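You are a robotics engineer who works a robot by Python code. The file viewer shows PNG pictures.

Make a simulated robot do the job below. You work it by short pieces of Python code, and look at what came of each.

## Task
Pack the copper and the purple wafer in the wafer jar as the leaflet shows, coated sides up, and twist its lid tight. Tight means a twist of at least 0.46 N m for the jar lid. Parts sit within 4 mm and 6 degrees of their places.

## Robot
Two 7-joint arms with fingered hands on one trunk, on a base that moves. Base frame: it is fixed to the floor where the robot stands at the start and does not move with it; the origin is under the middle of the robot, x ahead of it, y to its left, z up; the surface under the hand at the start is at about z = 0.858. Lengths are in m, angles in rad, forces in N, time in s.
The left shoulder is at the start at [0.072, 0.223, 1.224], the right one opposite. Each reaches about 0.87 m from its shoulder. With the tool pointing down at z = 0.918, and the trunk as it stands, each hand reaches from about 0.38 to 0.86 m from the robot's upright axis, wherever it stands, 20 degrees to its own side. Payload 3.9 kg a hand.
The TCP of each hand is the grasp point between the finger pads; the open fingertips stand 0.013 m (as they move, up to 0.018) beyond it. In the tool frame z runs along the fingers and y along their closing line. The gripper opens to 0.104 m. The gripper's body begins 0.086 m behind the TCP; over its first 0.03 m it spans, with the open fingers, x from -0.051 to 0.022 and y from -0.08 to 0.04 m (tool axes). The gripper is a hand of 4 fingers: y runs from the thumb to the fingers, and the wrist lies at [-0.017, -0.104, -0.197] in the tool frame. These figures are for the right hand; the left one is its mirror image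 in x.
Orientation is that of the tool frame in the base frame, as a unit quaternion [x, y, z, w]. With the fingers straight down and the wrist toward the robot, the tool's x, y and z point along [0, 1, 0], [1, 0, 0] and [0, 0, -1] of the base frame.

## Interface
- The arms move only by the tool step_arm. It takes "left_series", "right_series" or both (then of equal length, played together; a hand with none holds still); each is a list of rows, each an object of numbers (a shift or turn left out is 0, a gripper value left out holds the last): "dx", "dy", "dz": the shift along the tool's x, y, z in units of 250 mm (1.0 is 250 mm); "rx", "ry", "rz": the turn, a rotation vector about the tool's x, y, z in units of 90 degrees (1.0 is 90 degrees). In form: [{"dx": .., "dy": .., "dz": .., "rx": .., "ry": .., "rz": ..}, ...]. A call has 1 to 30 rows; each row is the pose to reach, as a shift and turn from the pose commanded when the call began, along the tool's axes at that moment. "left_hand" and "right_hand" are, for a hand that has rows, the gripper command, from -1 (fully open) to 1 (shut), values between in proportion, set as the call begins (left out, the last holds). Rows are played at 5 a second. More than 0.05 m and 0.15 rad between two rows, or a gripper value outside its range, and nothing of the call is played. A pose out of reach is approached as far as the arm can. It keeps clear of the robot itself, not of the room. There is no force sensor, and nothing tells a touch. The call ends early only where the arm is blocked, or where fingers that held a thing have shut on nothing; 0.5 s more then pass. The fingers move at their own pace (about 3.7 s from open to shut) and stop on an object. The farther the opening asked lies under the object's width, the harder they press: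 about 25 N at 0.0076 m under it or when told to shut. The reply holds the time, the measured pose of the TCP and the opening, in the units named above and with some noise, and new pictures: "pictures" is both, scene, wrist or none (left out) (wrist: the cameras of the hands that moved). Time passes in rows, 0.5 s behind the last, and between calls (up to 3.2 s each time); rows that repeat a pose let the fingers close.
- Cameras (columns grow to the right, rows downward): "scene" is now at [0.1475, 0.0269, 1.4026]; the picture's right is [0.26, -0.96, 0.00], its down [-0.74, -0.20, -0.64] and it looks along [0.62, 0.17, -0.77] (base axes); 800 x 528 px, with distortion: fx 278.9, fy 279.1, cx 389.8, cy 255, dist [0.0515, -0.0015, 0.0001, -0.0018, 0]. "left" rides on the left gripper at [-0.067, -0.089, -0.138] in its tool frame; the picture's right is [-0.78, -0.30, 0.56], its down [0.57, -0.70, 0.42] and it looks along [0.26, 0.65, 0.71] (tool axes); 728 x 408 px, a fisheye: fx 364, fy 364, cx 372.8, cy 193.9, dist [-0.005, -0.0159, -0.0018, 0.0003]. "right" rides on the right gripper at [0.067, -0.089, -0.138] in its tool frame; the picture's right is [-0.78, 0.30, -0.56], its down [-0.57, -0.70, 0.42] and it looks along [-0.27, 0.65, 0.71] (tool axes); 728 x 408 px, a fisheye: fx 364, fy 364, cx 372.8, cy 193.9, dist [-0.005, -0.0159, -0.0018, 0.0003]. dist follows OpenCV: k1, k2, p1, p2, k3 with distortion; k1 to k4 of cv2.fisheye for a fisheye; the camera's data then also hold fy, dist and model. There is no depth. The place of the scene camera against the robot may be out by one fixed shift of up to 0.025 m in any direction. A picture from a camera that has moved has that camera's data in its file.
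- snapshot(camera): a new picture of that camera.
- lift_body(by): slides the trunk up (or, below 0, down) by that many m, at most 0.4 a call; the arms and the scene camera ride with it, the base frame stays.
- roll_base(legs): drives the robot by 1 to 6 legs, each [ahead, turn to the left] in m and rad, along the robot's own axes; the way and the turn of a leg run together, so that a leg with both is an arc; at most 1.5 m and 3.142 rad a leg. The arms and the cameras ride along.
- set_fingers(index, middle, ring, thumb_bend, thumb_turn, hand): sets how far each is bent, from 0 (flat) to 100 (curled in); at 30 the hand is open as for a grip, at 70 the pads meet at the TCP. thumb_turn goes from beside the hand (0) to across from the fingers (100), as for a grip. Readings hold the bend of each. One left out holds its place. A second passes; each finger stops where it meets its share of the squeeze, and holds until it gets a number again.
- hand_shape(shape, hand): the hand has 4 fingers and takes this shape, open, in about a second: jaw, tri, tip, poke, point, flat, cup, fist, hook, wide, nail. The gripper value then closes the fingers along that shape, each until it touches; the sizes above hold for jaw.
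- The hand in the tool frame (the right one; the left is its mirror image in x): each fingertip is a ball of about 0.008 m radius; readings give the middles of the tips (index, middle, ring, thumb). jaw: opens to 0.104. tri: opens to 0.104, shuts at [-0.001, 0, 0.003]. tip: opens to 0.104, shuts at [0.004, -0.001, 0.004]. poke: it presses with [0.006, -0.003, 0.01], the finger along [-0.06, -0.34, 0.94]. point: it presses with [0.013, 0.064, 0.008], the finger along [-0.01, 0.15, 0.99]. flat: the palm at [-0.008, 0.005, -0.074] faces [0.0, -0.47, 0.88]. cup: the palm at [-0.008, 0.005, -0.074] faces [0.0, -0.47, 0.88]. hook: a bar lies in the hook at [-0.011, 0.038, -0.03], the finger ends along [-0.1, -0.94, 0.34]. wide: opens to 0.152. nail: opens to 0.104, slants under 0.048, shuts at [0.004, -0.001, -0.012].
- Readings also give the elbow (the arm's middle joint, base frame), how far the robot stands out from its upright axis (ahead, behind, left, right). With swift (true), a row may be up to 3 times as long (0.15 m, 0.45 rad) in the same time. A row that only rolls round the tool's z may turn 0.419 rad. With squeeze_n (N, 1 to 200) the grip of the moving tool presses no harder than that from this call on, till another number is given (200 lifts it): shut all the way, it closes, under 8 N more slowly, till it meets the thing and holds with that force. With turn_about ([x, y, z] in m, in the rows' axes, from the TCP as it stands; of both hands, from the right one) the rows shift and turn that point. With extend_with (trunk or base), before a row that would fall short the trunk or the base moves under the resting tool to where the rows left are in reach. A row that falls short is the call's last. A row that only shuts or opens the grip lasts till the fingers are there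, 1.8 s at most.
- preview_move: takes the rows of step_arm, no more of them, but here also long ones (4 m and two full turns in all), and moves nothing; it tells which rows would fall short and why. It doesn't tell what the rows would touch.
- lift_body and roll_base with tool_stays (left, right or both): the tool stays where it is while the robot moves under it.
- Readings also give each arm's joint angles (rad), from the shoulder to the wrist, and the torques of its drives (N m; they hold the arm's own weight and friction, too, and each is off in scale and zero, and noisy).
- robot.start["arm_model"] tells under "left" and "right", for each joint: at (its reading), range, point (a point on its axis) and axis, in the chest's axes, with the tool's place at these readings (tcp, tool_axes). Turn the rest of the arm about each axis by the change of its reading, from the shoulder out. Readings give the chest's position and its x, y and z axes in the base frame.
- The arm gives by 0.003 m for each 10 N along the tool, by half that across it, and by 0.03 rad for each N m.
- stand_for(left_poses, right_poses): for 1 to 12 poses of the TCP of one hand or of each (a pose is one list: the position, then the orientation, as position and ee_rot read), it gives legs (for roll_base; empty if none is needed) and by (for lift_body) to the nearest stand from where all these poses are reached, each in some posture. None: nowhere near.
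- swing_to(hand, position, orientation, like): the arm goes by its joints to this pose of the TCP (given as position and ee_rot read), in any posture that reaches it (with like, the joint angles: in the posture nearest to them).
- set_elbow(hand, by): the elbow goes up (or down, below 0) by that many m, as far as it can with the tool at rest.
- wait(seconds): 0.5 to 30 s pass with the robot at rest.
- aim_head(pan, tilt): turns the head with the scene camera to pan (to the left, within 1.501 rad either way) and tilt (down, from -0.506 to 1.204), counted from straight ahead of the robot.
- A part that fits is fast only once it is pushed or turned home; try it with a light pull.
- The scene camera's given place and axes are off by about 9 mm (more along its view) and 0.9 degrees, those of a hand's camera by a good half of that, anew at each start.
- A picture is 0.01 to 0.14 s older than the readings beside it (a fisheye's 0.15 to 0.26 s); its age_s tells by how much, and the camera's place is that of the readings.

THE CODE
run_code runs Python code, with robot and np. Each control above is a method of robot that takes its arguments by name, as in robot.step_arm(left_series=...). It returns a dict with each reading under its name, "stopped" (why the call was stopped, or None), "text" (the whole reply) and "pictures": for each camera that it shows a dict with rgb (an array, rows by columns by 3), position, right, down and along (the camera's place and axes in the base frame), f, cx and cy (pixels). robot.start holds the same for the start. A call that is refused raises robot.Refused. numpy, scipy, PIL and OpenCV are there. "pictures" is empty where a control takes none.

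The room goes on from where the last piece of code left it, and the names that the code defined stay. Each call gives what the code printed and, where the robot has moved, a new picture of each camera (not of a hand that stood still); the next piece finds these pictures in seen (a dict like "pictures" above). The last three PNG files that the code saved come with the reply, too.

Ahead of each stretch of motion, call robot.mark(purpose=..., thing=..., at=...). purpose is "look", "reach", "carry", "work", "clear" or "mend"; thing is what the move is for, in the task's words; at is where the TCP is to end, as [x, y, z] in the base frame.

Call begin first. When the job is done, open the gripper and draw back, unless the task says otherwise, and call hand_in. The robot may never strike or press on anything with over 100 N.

Request:
begin()

```text
The code runs in /workdir/runs/start0.
clock: 0.0
left_position: [0.4459, 0.4111, 1.1709]
left_ee_rot: [0.708, 0.707, 0.001, 0.0]
left_finger_gap: 0.1038
left_shape: jaw
left_bend: [30.0, 30.0, 30.0, 30.0, 98.0]
left_fingertips: [[-0.0123, 0.0587, 0.0025], [0.0109, 0.0601, 0.0033], [0.0346, 0.0603, -0.0009], [-0.0005, -0.0602, 0.0009]]
left_joint angles: [0.08, 1.087, 0.583, 2.293, 1.225, -1.81, 0.433]
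left_joint torques: [8.88, 9.46, 4.4, 0.97, -0.64, 0.6, 0.13]
left_elbow: [0.1122, 0.4824, 1.1053]
right_position: [0.5054, -0.0037, 1.1652]
right_ee_rot: [0.707, 0.707, 0.0, 0.0]
right_finger_gap: 0.1038
right_shape: jaw
right_bend: [30.0, 30.0, 30.0, 30.0, 98.0]
right_fingertips: [[0.0125, 0.0599, 0.0035], [-0.0113, 0.06, 0.0042], [-0.0347, 0.0588, -0.0002], [0.0001, -0.0598, 0.0015]]
right_joint angles: [1.545, 0.904, -0.965, 1.862, -1.95, 1.656, -1.925]
right_joint torques: [16.33, 3.63, 8.76, -2.03, 0.06, -0.31, 0.1]
right_elbow: [0.3446, -0.3527, 1.2938]
trunk travel left (down, up): [-0.677, 0.263]
robot x, y, heading: [-0.003, -0.0033, -0.0]
stands out: [0.583, 0.235, 0.562, 0.419]
chest position: [-0.0011, -0.0001, 1.2227]
chest axes: [[1.0, 0.0, -0.0002], [0.0, 1.0, -0.0001], [0.0002, 0.0001, 1.0]]
head pan, tilt: [0.269, 0.876]
at 0 s; pictures: scene, right, left
```

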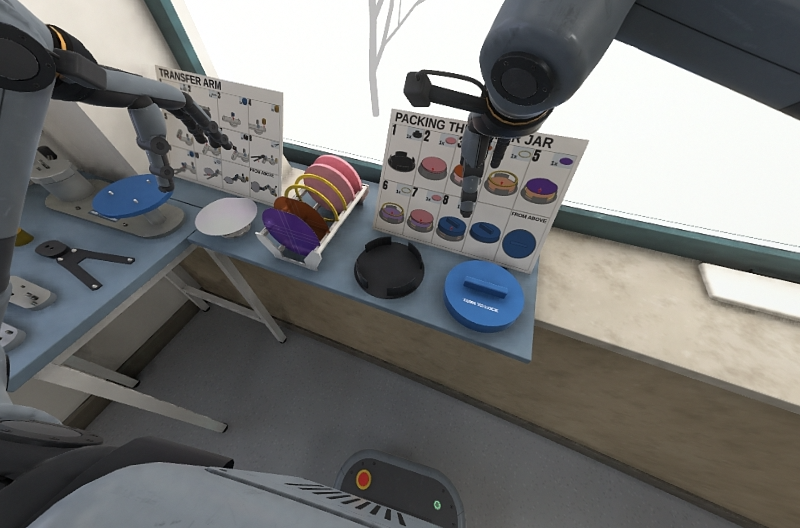

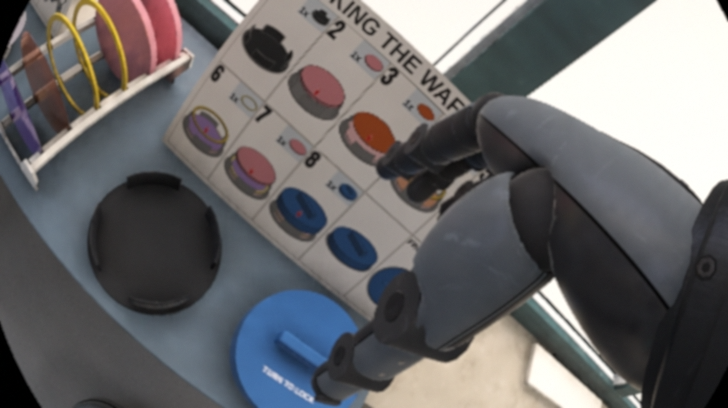

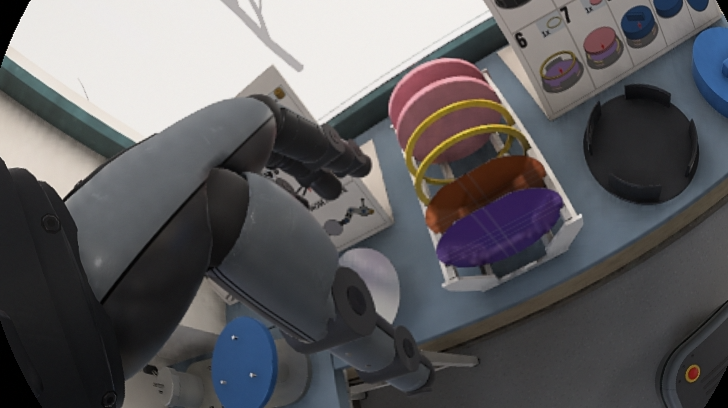

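```python
from PIL import Image
import cv2, json
S=robot.start
print(S.keys())
for k,v in S['pictures'].items():
    print(k,{a:b for a,b in v.items() if a!='rgb'})
print(S['arm_model'])
def crop(p,box,s,name):
    im=Image.fromarray(p['rgb']).crop(box)
    im=im.resize((int(im.width*s),int(im.height*s)),Image.LANCZOS); im.save(name)
P0=S['pictures']
crop(P0['scene'],(360,90,600,340),5,'a.png')
crop(P0['scene'],(180,130,440,310),5,'b.png')
crop(P0['right'],(150,0,500,330),3.5,'c.png')
```

```text
dict_keys(['stopped', 'text', 'clock', 'left_position', 'left_ee_rot', 'left_finger_gap', 'left_shape', 'left_bend', 'left_fingertips', 'left_joint angles', 'left_joint torques', 'left_elbow', 'right_position', 'right_ee_rot', 'right_finger_gap', 'right_shape', 'right_bend', 'right_fingertips', 'right_joint angles', 'right_joint torques', 'right_elbow', 'trunk travel left (down, up)', 'robot x, y, heading', 'stands out', 'chest position', 'chest axes', 'head pan, tilt', 'pictures', 'arm_model'])
scene {'position': array([0.1475, 0.0269, 1.4026]), 'right': array([ 2.649e-01, -9.643e-01,  1.000e-04]), 'down': array([-0.7414, -0.2037, -0.6394]), 'along': array([ 0.6166,  0.1693, -0.7688]), 'f': 278.9, 'cx': 389.8, 'cy': 255.0, 'fy': 279.1, 'dist': array([ 0.0515, -0.0015,  0.0001, -0.0018,  0.    ]), 'model': 'radial', 'age_s': 0.052}
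right {'position': array([0.4178, 0.0638, 1.3022]), 'right': array([ 0.2969, -0.7757,  0.5569]), 'down': array([-0.7007, -0.5731, -0.4248]), 'along': array([ 0.6486, -0.2641, -0.7138]), 'f': 364.0, 'cx': 372.8, 'cy': 193.9, 'fy': 364.0, 'dist': array([-0.005 , -0.0159, -0.0018,  0.0003]), 'model': 'fisheye', 'age_s': 0.179}
left {'position': array([0.3567, 0.3433, 1.3089]), 'right': array([-0.2969, -0.7764, -0.556 ]), 'down': array([-0.7008,  0.5726, -0.4254]), 'along': array([ 0.6486,  0.2633, -0.7141]), 'f': 364.0, 'cx': 372.8, 'cy': 193.9, 'fy': 364.0, 'dist': array([-0.005 , -0.0159, -0.0018,  0.0003]), 'model': 'fisheye', 'age_s': 0.188}
{'left': {'at': [0.08098, 1.08682, 0.58364, 2.29301, 1.2247, -1.80938, 0.43232], 'range': [[-1.15192, 2.96706], [-0.40143, 2.56563], [-2.56563, 2.56563], [0.03491, 2.51327], [-2.86234, 2.86234], [-2.00713, 2.00713], [-3.00197, 3.00197]], 'point': [[0.0698, 0.1534, 0.0001], [0.0715, 0.2229, 0.0002], [0.0764, 0.2996, -0.04], [0.1118, 0.4857, -0.1173], [0.1902, 0.4658, -0.0383], [0.3412, 0.4273, 0.144], [0.3743, 0.4273, 0.1]], 'axis': [[0.0, -0.9553, -0.2956], [0.9967, -0.0239, 0.0775], [-0.0572, -0.8845, 0.463], [0.5972, -0.402, -0.6941], [-0.5625, 0.407, -0.7197], [-0.3353, -0.9079, -0.2515], [-0.6014, 0.0008, 0.7989]], 'slides': [False, False, False, False, False, False, False], 'tcp': [0.4456, 0.4103, -0.0526], 'tool_axes': [[0.0006, 1.0, -0.0005], [1.0, -0.0006, -0.0005], [-0.0005, -0.0005, -1.0]]}, 'right': {'at': [1.54479, 0.90478, -0.96447, 1.86314, -1.94918, 1.65632, -1.92527], 'range': [[-1.15192, 2.96706], [-0.40143, 2.56563], [-2.56563, 2.56563], [0.03491, 2.51327], [-2.86234, 2.86234], [-2.00713, 2.00713], [-3.00197, 3.00197]], 'point': [[0.0698, -0.1537, 0.0001], [0.0903, -0.2173, 0.0192], [0.1617, -0.265, 0.032], [0.3425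, -0.3521, 0.0718], [0.3945, -0.2589, 0.109], [0.4005, -0.0209, 0.1383], [0.4336, -0.0209, 0.0944]], 'axis': [[0.0, -0.9554, 0.2954], [-0.0259, -0.2953, -0.9551], [0.8223, -0.5496, 0.1477], [-0.3027, -0.2027, 0.9313], [0.2245, 0.9345, 0.2764], [-0.7489, 0.3469, -0.5646], [0.602, 0.0001, -0.7985]], 'slides': [False, False, False, False, False, False, False], 'tcp': [0.505, -0.0041, -0.0582], 'tool_axes': [[-0.0001, 1.0, 0.0], [1.0, 0.0001, 0.0003], [0.0003, 0.0, -1.0]]}}
at 0 s; pictures: a.png, b.png, c.png
```

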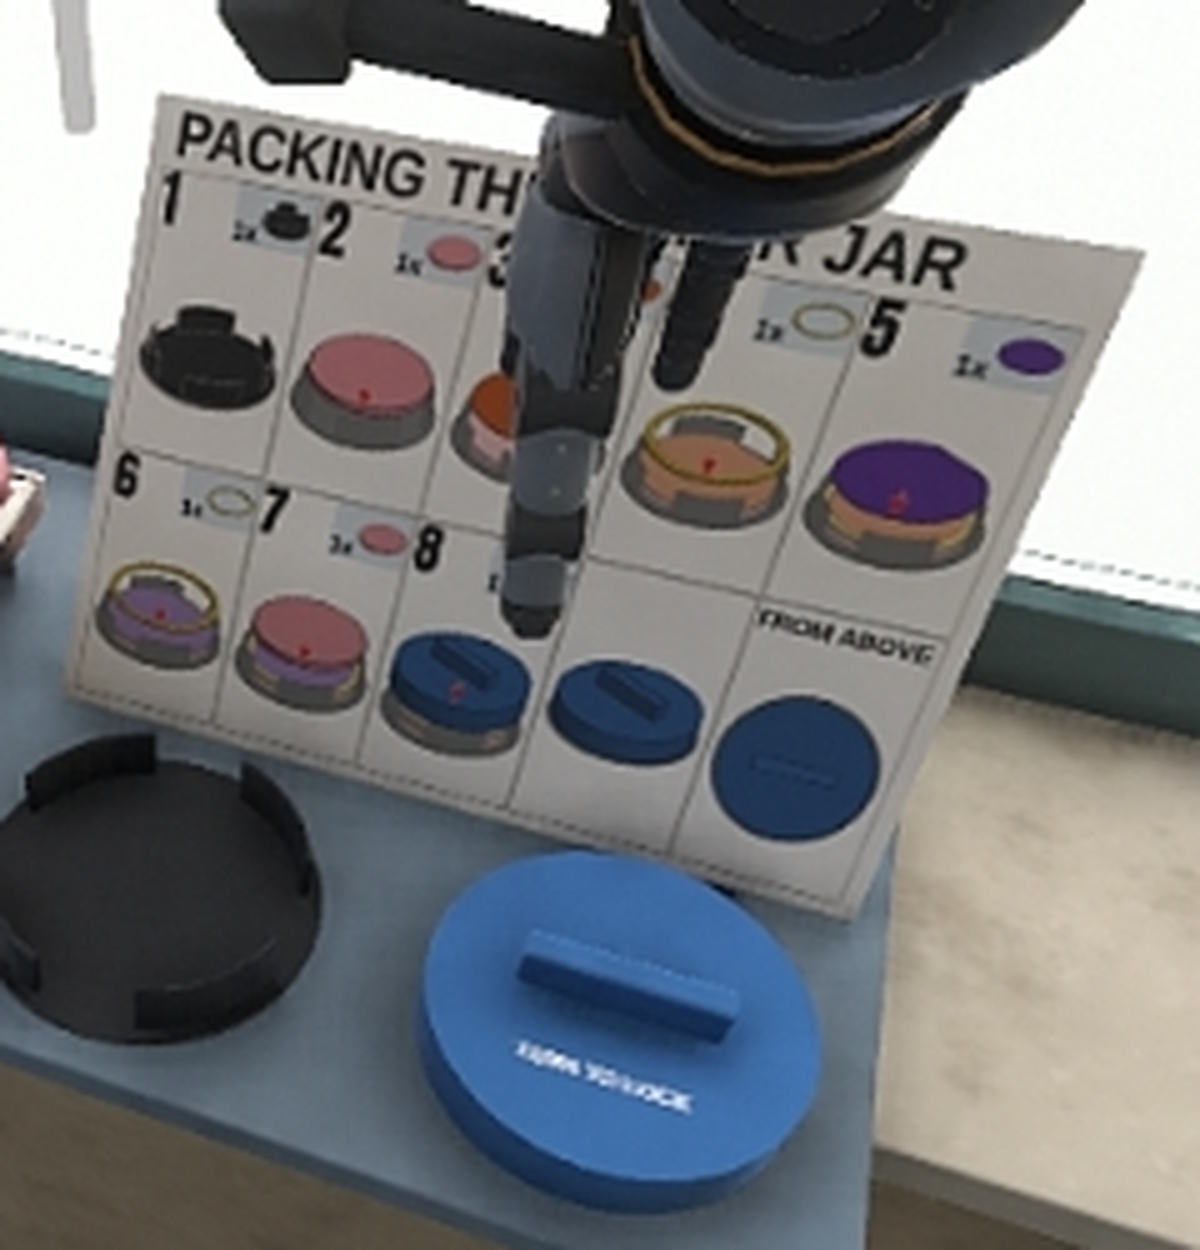

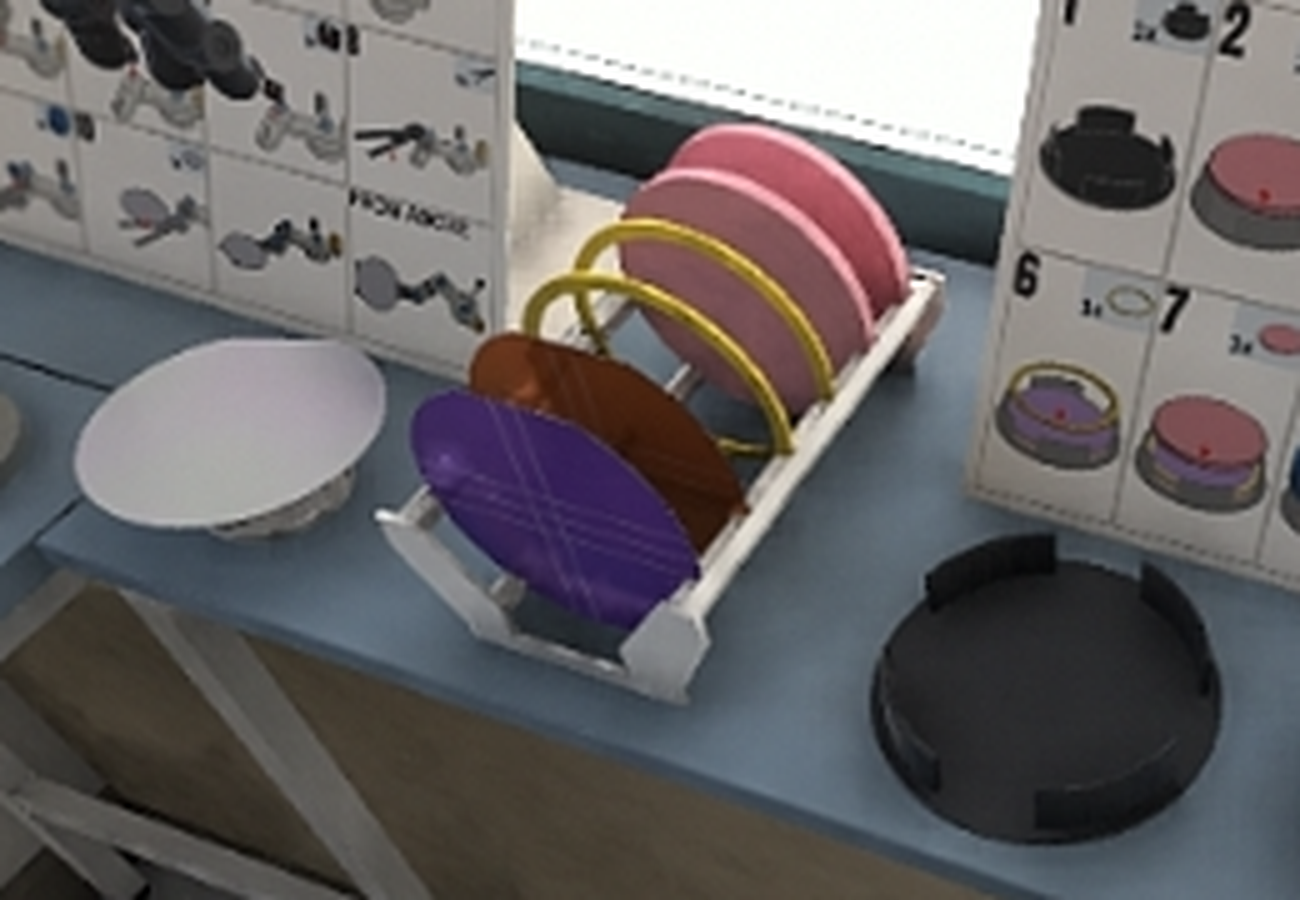

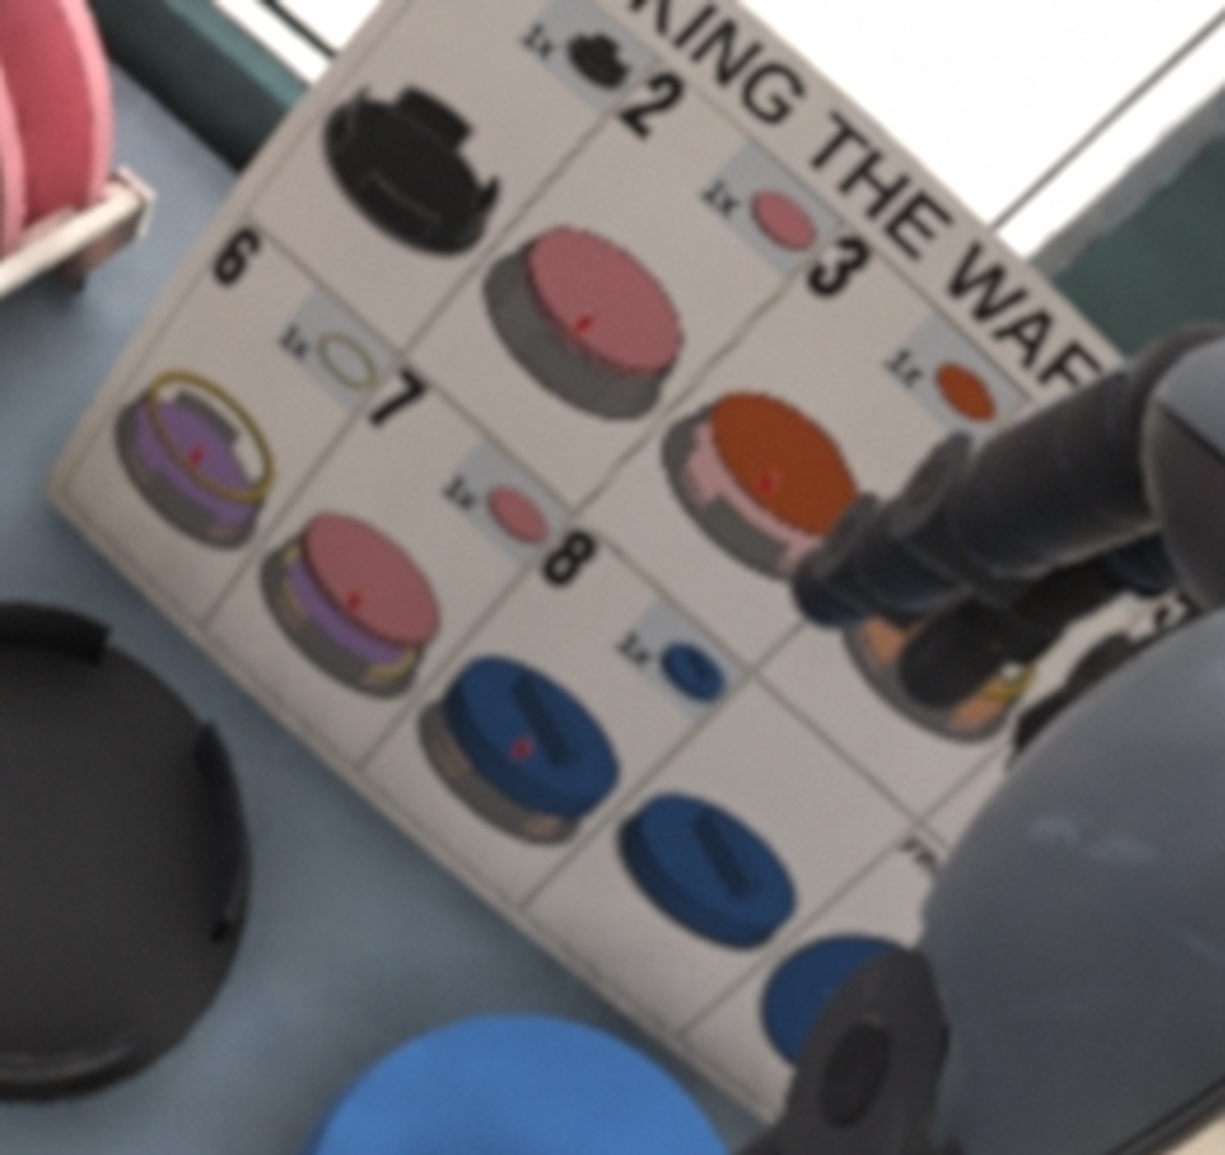

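```python
def snap(cam,n=6):
    ims=[];
    for i in range(n):
        r=robot.snapshot(camera=cam); p=r['pictures'][cam]; ims.append(p['rgb'].astype(float))
    p=dict(p); p['rgb']=np.clip(np.mean(ims,0)+0.5,0,255).astype(np.uint8); p['f32']=np.mean(ims,0)
    return p,r
A={}
for c in ['scene','left','right']:
    A[c],r=snap(c)
print(r['text'])
crop(A['left'],(370,40,728,320),4,'a.png')
crop(A['right'],(0,0,260,330),4,'b.png')
crop(A['scene'],(245,140,385,280),9,'c.png')
```

```text
taken
at 0 s; pictures: a.png, b.png, c.png
```

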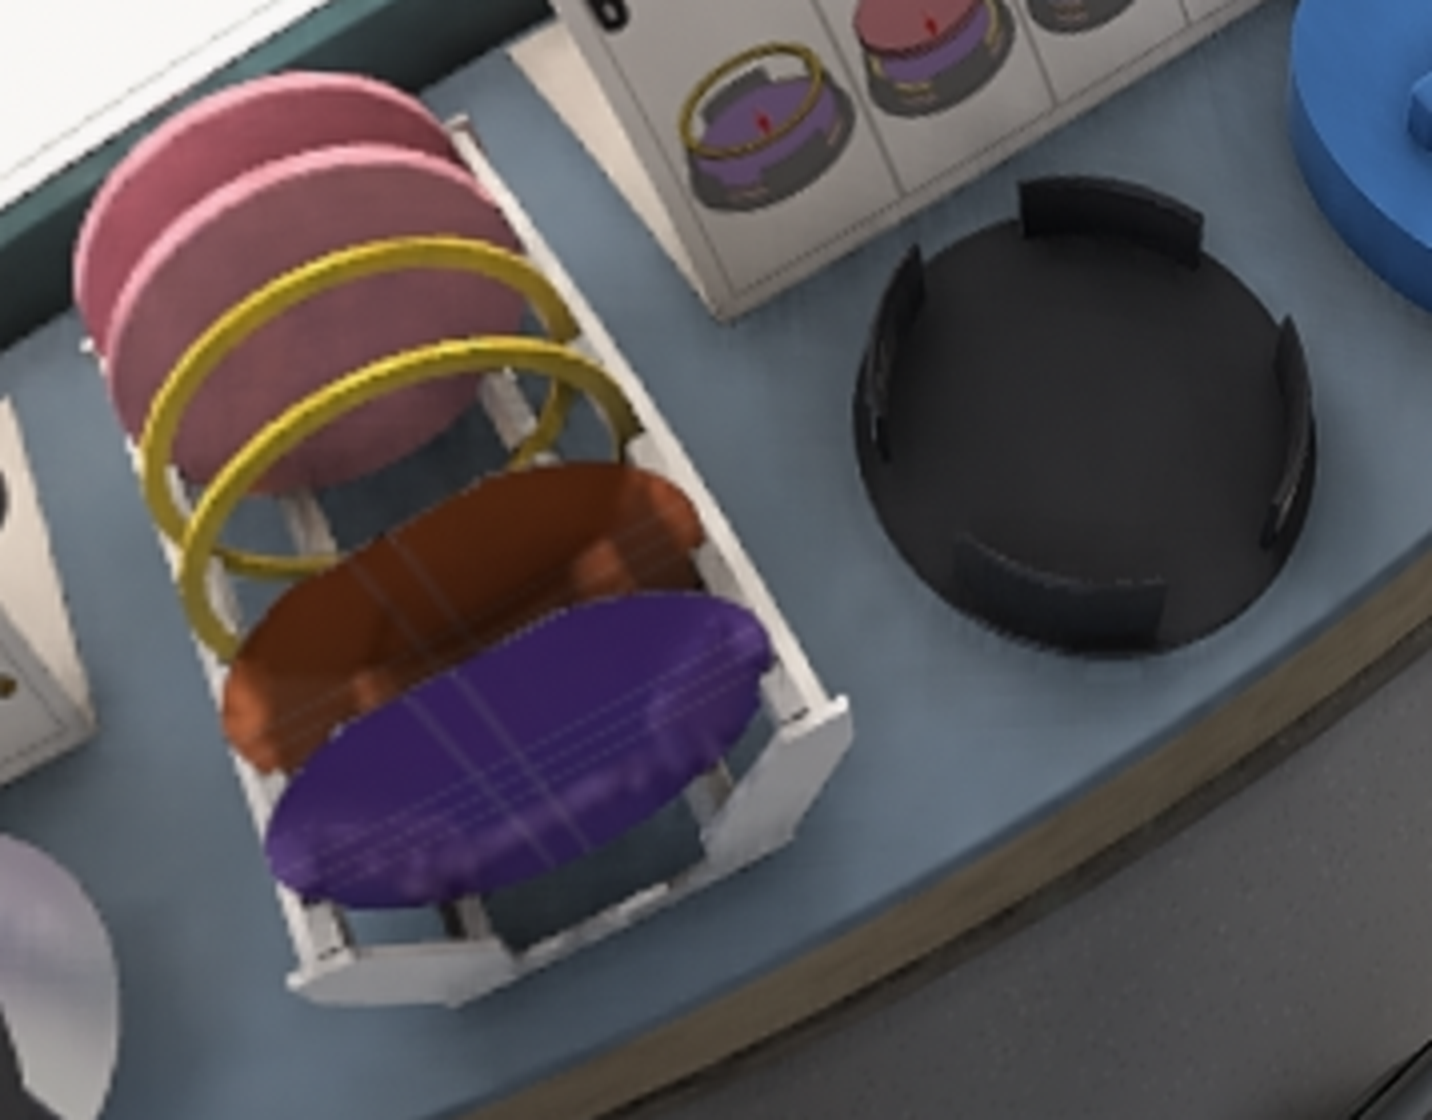

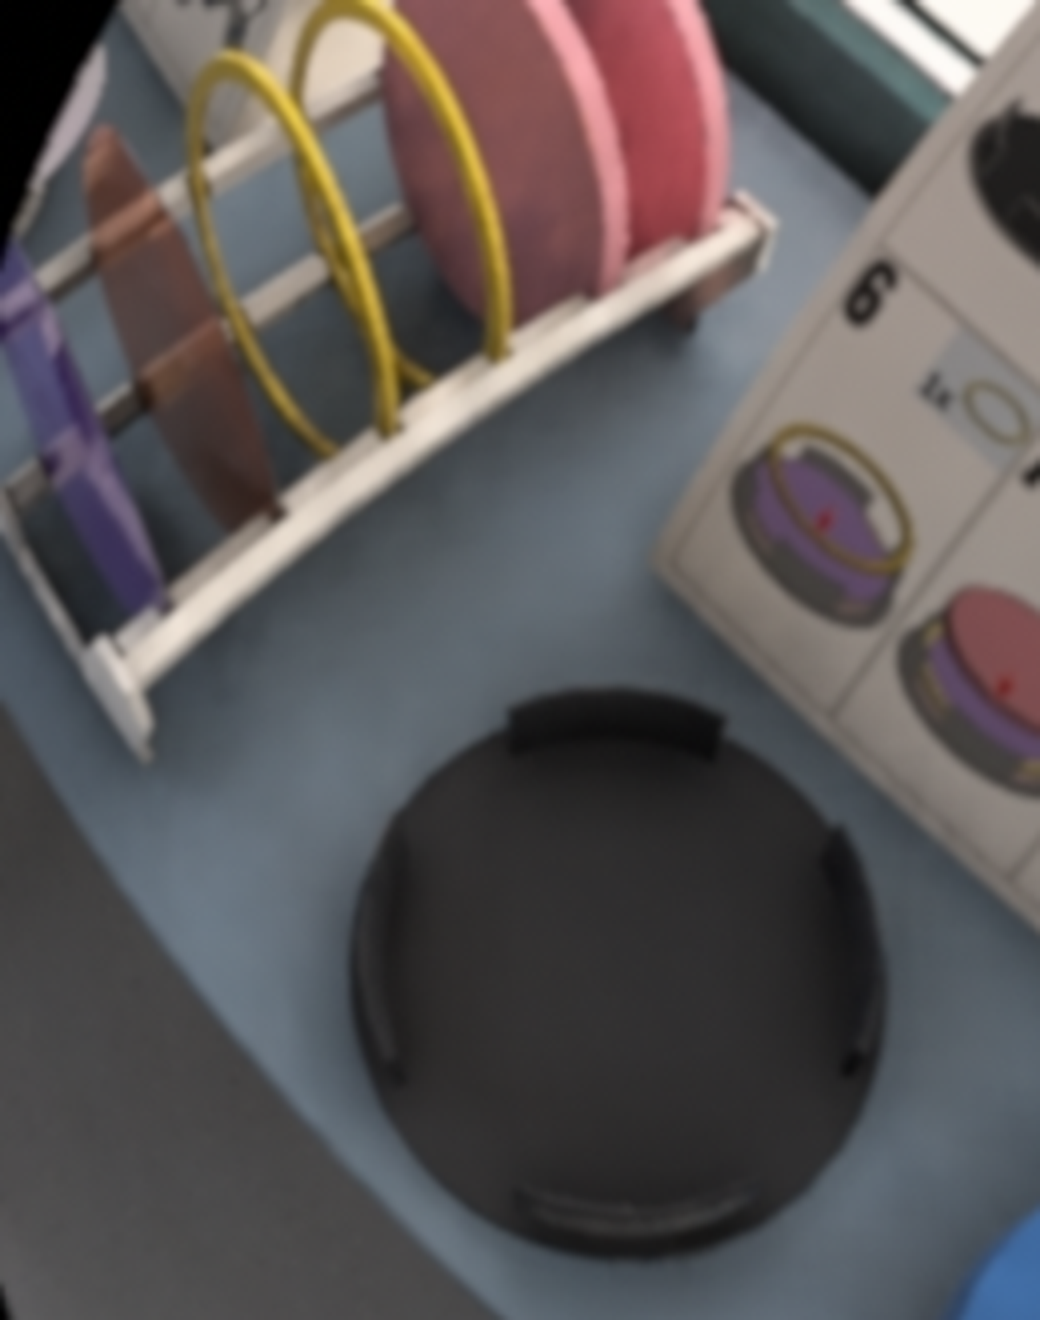

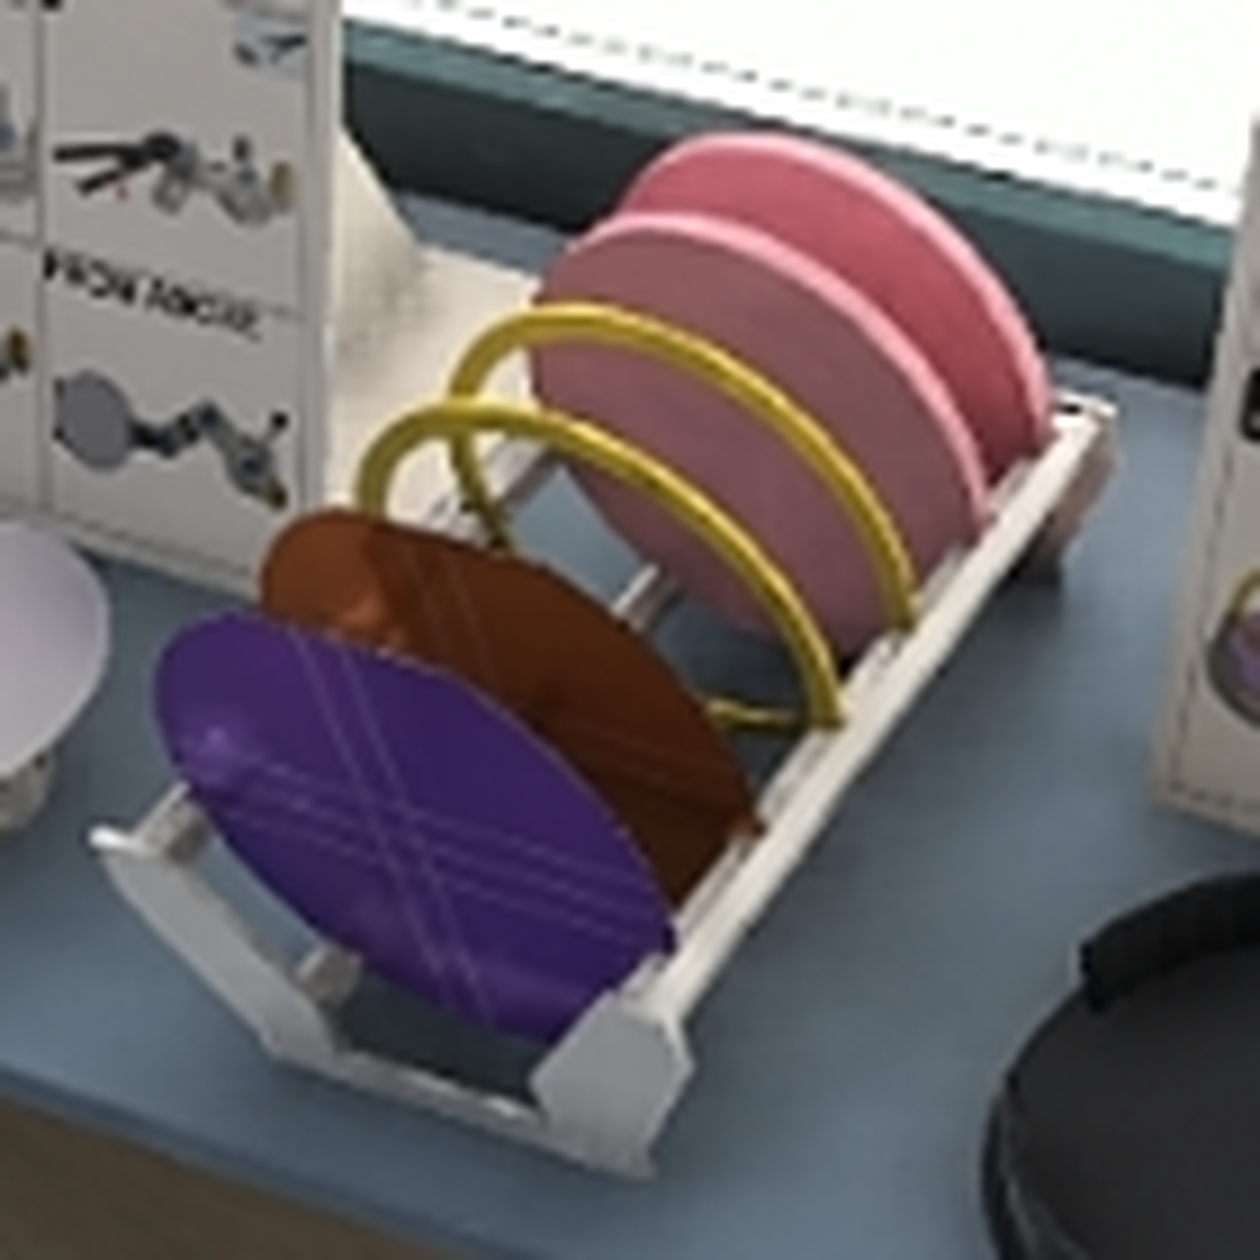

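```python
from scipy.spatial.transform import Rotation as Rot, Slerp
from scipy.optimize import least_squares
np.set_printoptions(precision=4,suppress=True,linewidth=160)
def camR(p):
    M=np.array([p['right'],p['down'],p['along']]).T
    u,s,vt=np.linalg.svd(M); return u@vt
def Kof(p): return np.array([[p['f'],0,p['cx']],[0,p['fy'],p['cy']],[0,0,1.]])
def proj(p,X):
    X=np.atleast_2d(X); Y=(X-p['position'])@camR(p); d=p['dist']
    if p['model']=='fisheye':
        r=np.hypot(Y[:,0],Y[:,1]); th=np.arctan2(r,Y[:,2]); t2=th*th
        td=th*(1+d[0]*t2+d[1]*t2**2+d[2]*t2**3+d[3]*t2**4); s=td/np.maximum(r,1e-12)
        x=Y[:,0]*s;y=Y[:,1]*s
    else:
        a=Y[:,0]/Y[:,2];b=Y[:,1]/Y[:,2];r2=a*a+b*b;k=1+d[0]*r2+d[1]*r2**2+d[4]*r2**3
        x=a*k+2*d[2]*a*b+d[3]*(r2+2*a*a); y=b*k+d[2]*(r2+2*b*b)+2*d[3]*a*b
    return np.c_[p['f']*x+p['cx'],p['fy']*y+p['cy']]
def rays(p,uv):
    uv=np.atleast_2d(np.array(uv,float))
    if p['model']=='fisheye':
        x=(uv[:,0]-p['cx'])/p['f'];y=(uv[:,1]-p['cy'])/p['fy'];td=np.hypot(x,y);th=td.copy();d=p['dist']
        for i in range(20):
            t2=th*th; th=td/(1+d[0]*t2+d[1]*t2**2+d[2]*t2**3+d[3]*t2**4)
        s=np.sin(th)/np.maximum(td,1e-12); v=np.c_[x*s,y*s,np.cos(th)]
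    else:
        n=cv2.undistortPoints(uv.reshape(-1,1,2),Kof(p),np.array(p['dist'])).reshape(-1,2); v=np.c_[n,np.ones(len(n))]
        v/=np.linalg.norm(v,axis=1)[:,None]
    return v@camR(p).T
def onz(p,uv,z):
    v=rays(p,uv); t=(z-p['position'][2])/v[:,2]; return p['position']+v*t[:,None]
def tri(obs):
    M=np.zeros((3,3));b=np.zeros(3)
    for p,uv in obs:
        v=rays(p,uv)[0];Q=np.eye(3)-np.outer(v,v);M+=Q;b+=Q@p['position']
    X=np.linalg.solve(M,b); return X,[ (proj(p,X)[0]-uv).round(1) for p,uv in obs]
def U(box,s): return lambda x,y:np.array([box[0]+x/s-0.5,box[1]+y/s-0.5])
uL=U((370,40),4);uR=U((0,0),4);uS=U((245,140),9);uSb=U((180,130),5);uSa=U((360,90),5)
pts={'leafBL':[('left',uL(722,320)),('right',uR(655,565)),('scene',uS(1152,800))],
'wallFL_l':[('left',uL(868,400)),('right',uR(508,712)),('scene',uSb(926,578))],
'wallFL_r':[('left',uL(917,243)),('right',uR(725,716)),('scene',uSb(1055,536))],
'wallFR_l':[('left',uL(1019,182)),('right',uR(842,825)),('scene',uSb(1143,563))],
'rackFR':[('left',uL(843,698)),('right',uR(100,640)),('scene',uS(665,1020))],
'rackBR':[('left',uL(462,118)),('right',uR(772,218)),('scene',uS(1112,405))],
'rackFL':[('left',uL(290,985)),('scene',uS(92,835))],
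}
for k,o in pts.items():
    print(k,*tri([(A[c],uv) for c,uv in o]))
for c,uv in pts['leafBL']: print(c,onz(A[c],uv,0.858))
def ortho(p,z,x0=0.3,x1=0.85,y0=-0.25,y1=0.55,res=0.0006):
    xs=np.arange(x1,x0,-res);ys=np.arange(y1,y0,-res)
    XX,YY=np.meshgrid(xs,ys,indexing='ij');uv=proj(p,np.c_[XX.ravel(),YY.ravel(),np.full(XX.size,z)]).astype(np.float32)
    im=cv2.remap(p['rgb'],uv[:,0].reshape(XX.shape),uv[:,1].reshape(XX.shape),cv2.INTER_CUBIC).copy()
    for x in np.arange(np.ceil(x0*20)/20,x1,0.05):
        i=int((x1-x)/res);cv2.line(im,(0,i),(12,i),(255,255,0),1);cv2.putText(im,'%.2f'%x,(14,i+4),0,0.45,(255,255,0),1)
    for y in np.arange(np.ceil(y0*20)/20,y1,0.05):
        j=int((y1-y)/res);cv2.line(im,(j,0),(j,12),(255,0,0),1);cv2.putText(im,'%.2f'%y,(j-14,26),0,0.45,(255,0,0),1)
        for x in np.arange(np.ceil(x0*20)/20,x1,0.05): cv2.circle(im,(j,int((x1-x)/res)),1,(255,255,0),-1)
    return im
for c,n in zip(['scene','left','right'],'abc'): Image.fromarray(ortho(A[c],0.858)).save(n+'.png')
```

```text
leafBL [0.659  0.2107 0.872 ] [array([0.7, 3.6]), array([-1.5,  0.4]), array([ 1.8, -2. ])]
wallFL_l [0.5753 0.2032 0.9001] [array([2.4, 7. ]), array([ 0.2, -0.4]), array([ 1.8, -3.1])]
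wallFL_r [0.6136 0.1488 0.9037] [array([0.5, 3.8]), array([-1.5,  1.4]), array([ 1.7, -2.4])]
wallFR_l [0.6079 0.1014 0.903 ] [array([0.5, 3.4]), array([-2.6,  0.7]), array([ 2.2, -2.3])]
rackFR [0.486  0.2814 0.9538] [array([-0. ,  4.9]), array([3.3, 9.7]), array([-1.7, -5.3])]
rackBR [0.7418 0.2461 0.9507] [array([0.6, 3.1]), array([-2.3,  1.9]), array([ 1.6, -2.7])]
rackFL [0.516  0.4511 0.9298] [array([0.3, 5.2]), array([ 2.1, -1.7])]
left [[0.6747 0.2031 0.858 ]]
right [[0.6688 0.2142 0.858 ]]
scene [[0.6635 0.218  0.858 ]]
at 0 s; pictures: a.png, b.png, c.png
```

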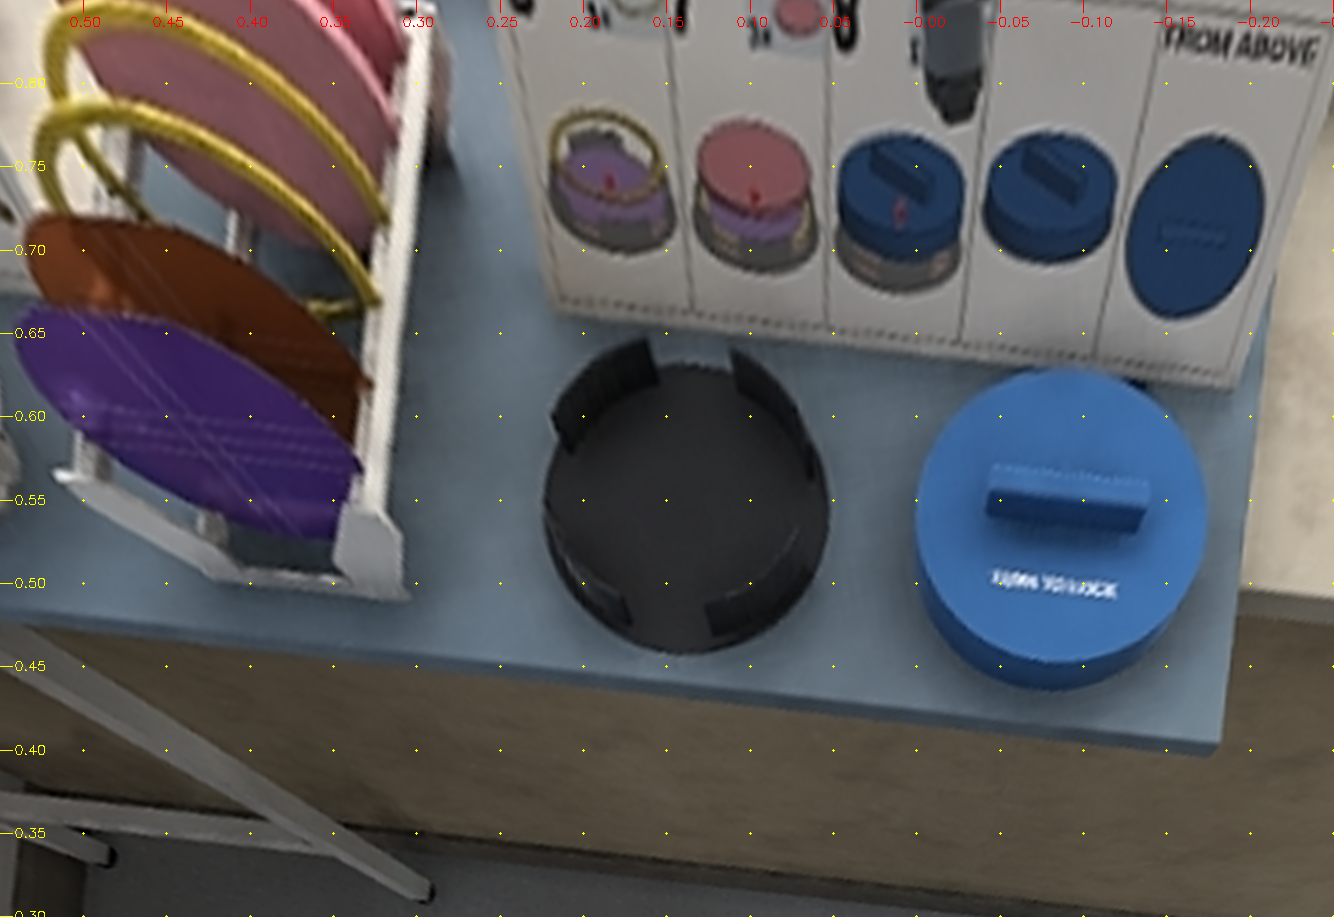

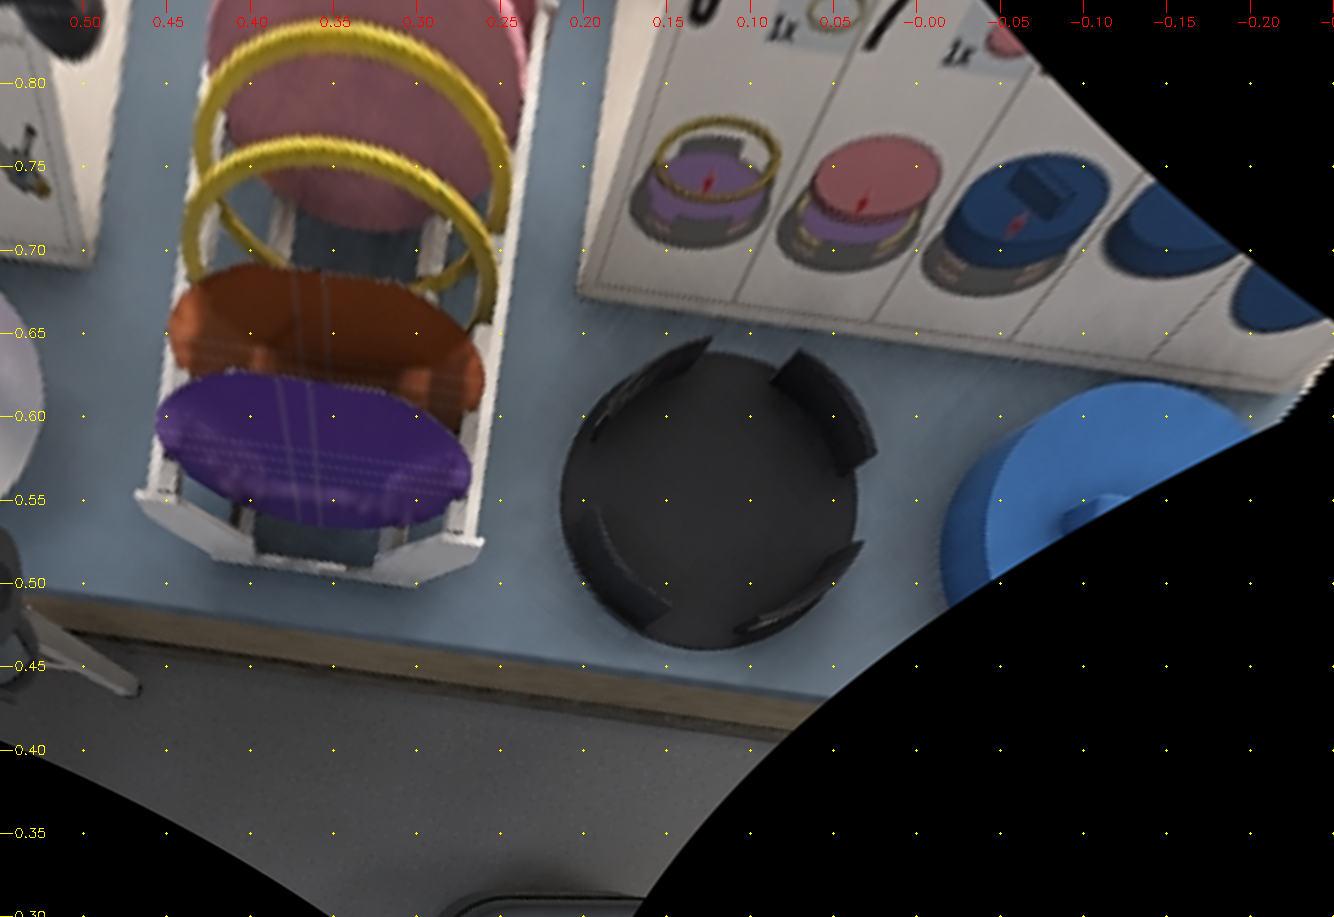

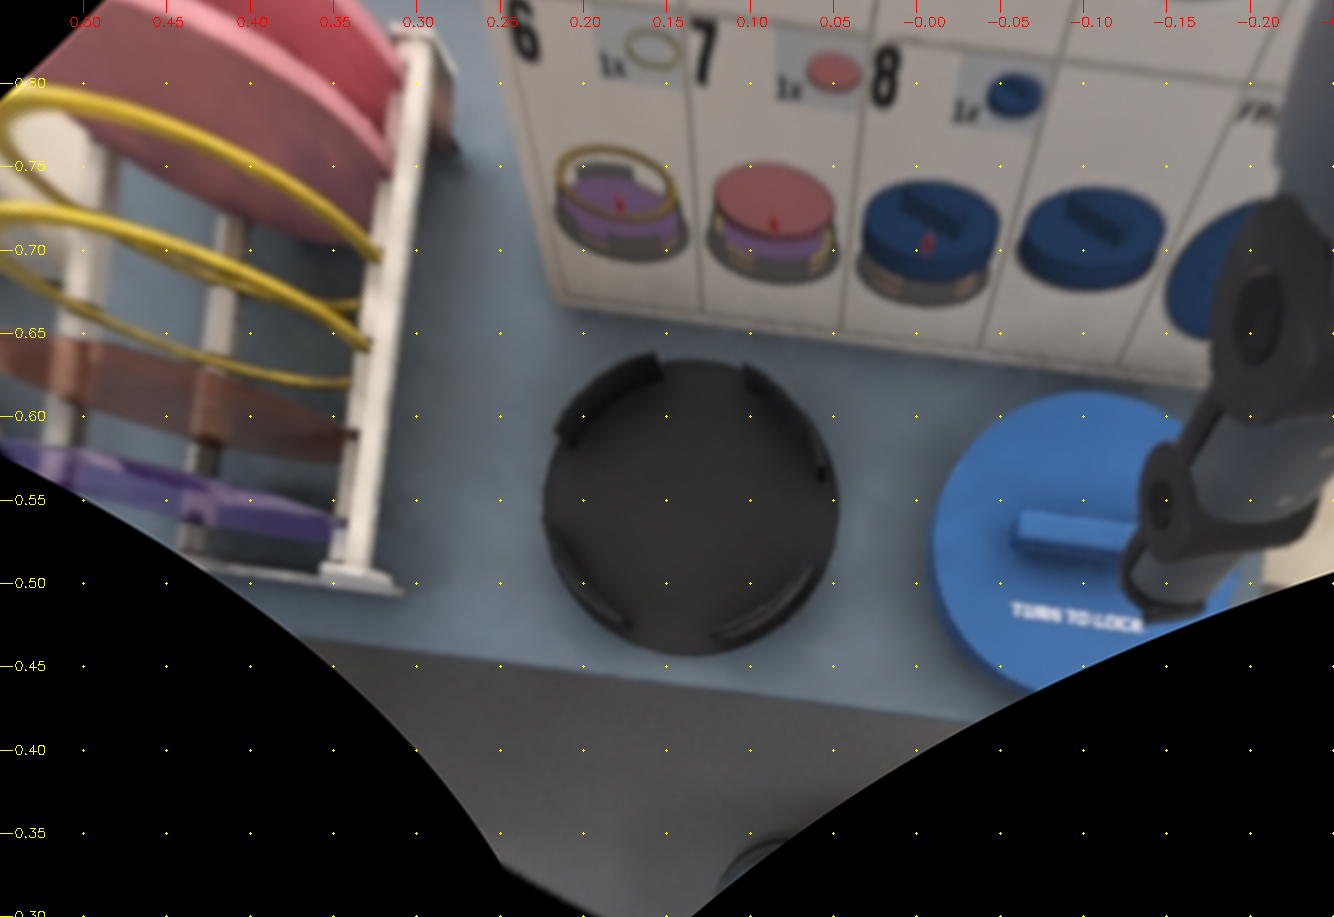

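```python
AM=S['arm_model']
def fk(h,q,chest=None,full=False):
    m=AM[h];R=np.eye(3);t=np.zeros(3);P=[]
    for i in range(7):
        a=np.array(m['axis'][i]);a=a/np.linalg.norm(a);p=np.array(m['point'][i])
        P.append(R@p+t)
        Ri=Rot.from_rotvec(a*(q[i]-m['at'][i])).as_matrix()
        t=R@(p-Ri@p)+t;R=R@Ri
    c=np.array(S['chest position']) if chest is None else np.array(chest)
    pos=R@np.array(m['tcp'])+t+c; Rt=R@np.array(m['tool_axes']).T
    return (pos,Rt,np.array(P)+c) if full else (pos,Rt)
def ik(h,pos,R,q0,chest=None,w=0.002):
    lo,hi=np.array(AM[h]['range']).T
    def f(q):
        p,Rt=fk(h,q,chest);return np.r_[p-pos,0.3*Rot.from_matrix(Rt@R.T).as_rotvec(),w*(q-q0)]
    s=least_squares(f,np.clip(q0,lo+.02,hi-.02),bounds=(lo+.01,hi-.01));return s.x,np.linalg.norm(s.fun[:6])
Rz=lambda d:Rot.from_euler('z',d,degrees=True).as_matrix()
Ry=lambda d:Rot.from_euler('y',d,degrees=True).as_matrix()
Rx=lambda d:Rot.from_euler('x',d,degrees=True).as_matrix()
Rdown=np.array([[0,1,0],[1,0,0],[0,0,-1.]]).T
Rfwd=np.array([[0,-1,0],[0,0,-1],[1,0,0.]]).T
print(np.linalg.det(Rfwd))
q=np.array(S['left_joint angles'])
for x,y in [(0.69,0.34),(0.52,0.36)]:
  for z in [1.0,1.17]:
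    qq,e=ik('left',np.array([x,y,z]),Rz(-7.5)@Rdown,q);print(x,z,qq,e)
Ra=Rz(-7.5)@Rdown;Rb=Rz(-7.5)@Ry(10)@Rfwd
rv=Rot.from_matrix(Ra.T@Rb).as_rotvec();print(rv)
for sg in [1,-1]:
    qq,e=ik('left',np.array([0.69,0.34,1.17]),Ra,q)
    print('sg',sg)
    for s in np.linspace(0,1,21):
        p=np.array([0.69,0.34,1.17])*(1-s)+s*np.array([0.48,0.143,0.90])
        qq,e=ik('left',p,Ra@Rot.from_rotvec(rv*sg*s).as_matrix(),qq)
        if round(s*20)%4==0: print(round(s,2),qq,round(e,4),fk('left',qq,full=True)[2][3])
crop(A['scene'],(0,0,260,220),5,'a.png')
crop(A['left'],(150,60,480,408),3.5,'b.png')
```

```text
1.0
0.69 1.0 [ 0.6302  0.7335 -0.2036  1.5109  0.7413 -1.3426  0.1774] 3.622884893163849e-05
0.69 1.17 [ 0.9514  0.8299 -0.1755  1.459   0.8721 -1.6239  0.1986] 4.8280842657833626e-05
0.52 1.0 [ 0.0255  0.9239  0.0988  2.1802  0.8602 -1.4014  0.3155] 1.583488374961717e-05
0.52 1.17 [ 0.3796  1.1221  0.2247  2.1354  1.1865 -1.7146  0.4167] 1.508091739765145e-05
[ 0.     -2.0194 -2.4066]
sg 1
0.0 [ 0.9516  0.8299 -0.1756  1.4587  0.8721 -1.6239  0.1985] 0.0 [0.3078 0.3918 1.156 ]
0.2 [ 0.6576  0.6836 -0.002   1.7693  0.7354 -1.685   0.837 ] 0.0 [0.2687 0.3822 1.0735]
0.4 [ 0.3869  0.432   0.0692  2.0439  0.515  -1.7049  1.4023] 0.0 [0.212  0.3357 0.9935]
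0.6 [ 0.116   0.1166 -0.0084  2.2372  0.2061 -1.6261  1.8989] 0.0 [0.1336 0.2546 0.9409]
0.8 [-0.2054 -0.2191 -0.2179  2.2994 -0.1438 -1.402   2.3605] 0.0 [0.0425 0.1538 0.9417]
1.0 [-0.5549 -0.3906 -0.4926  2.2319 -0.4124 -1.0909  2.9669] 0.0 [-0.0325  0.0934  0.9812]
sg -1
0.0 [ 0.9516  0.8299 -0.1756  1.4587  0.8721 -1.6239  0.1985] 0.0 [0.3078 0.3918 1.156 ]
0.2 [ 0.7559  0.8933 -0.289   1.8066  0.8564 -1.5689 -0.1584] 0.0 [0.2713 0.4157 1.1226]
0.4 [ 0.6017  0.99   -0.4615  2.0961  0.7528 -1.4637 -0.5034] 0.0 [0.2333 0.4397 1.1098]
0.6 [ 0.5065  1.0936 -0.7147  2.2984  0.5304 -1.3399 -0.8444] 0.0 [0.2035 0.4587 1.1116]
0.8 [ 0.4703  1.1517 -1.0296  2.3818  0.2153 -1.2381 -1.209 ] 0.0 [0.1867 0.4671 1.1124]
1.0 [ 0.4817  1.1539 -1.3364  2.3541 -0.0812 -1.1649 -1.6078] 0.0 [0.1825 0.4667 1.1076]
at 0 s; pictures: a.png, b.png
```

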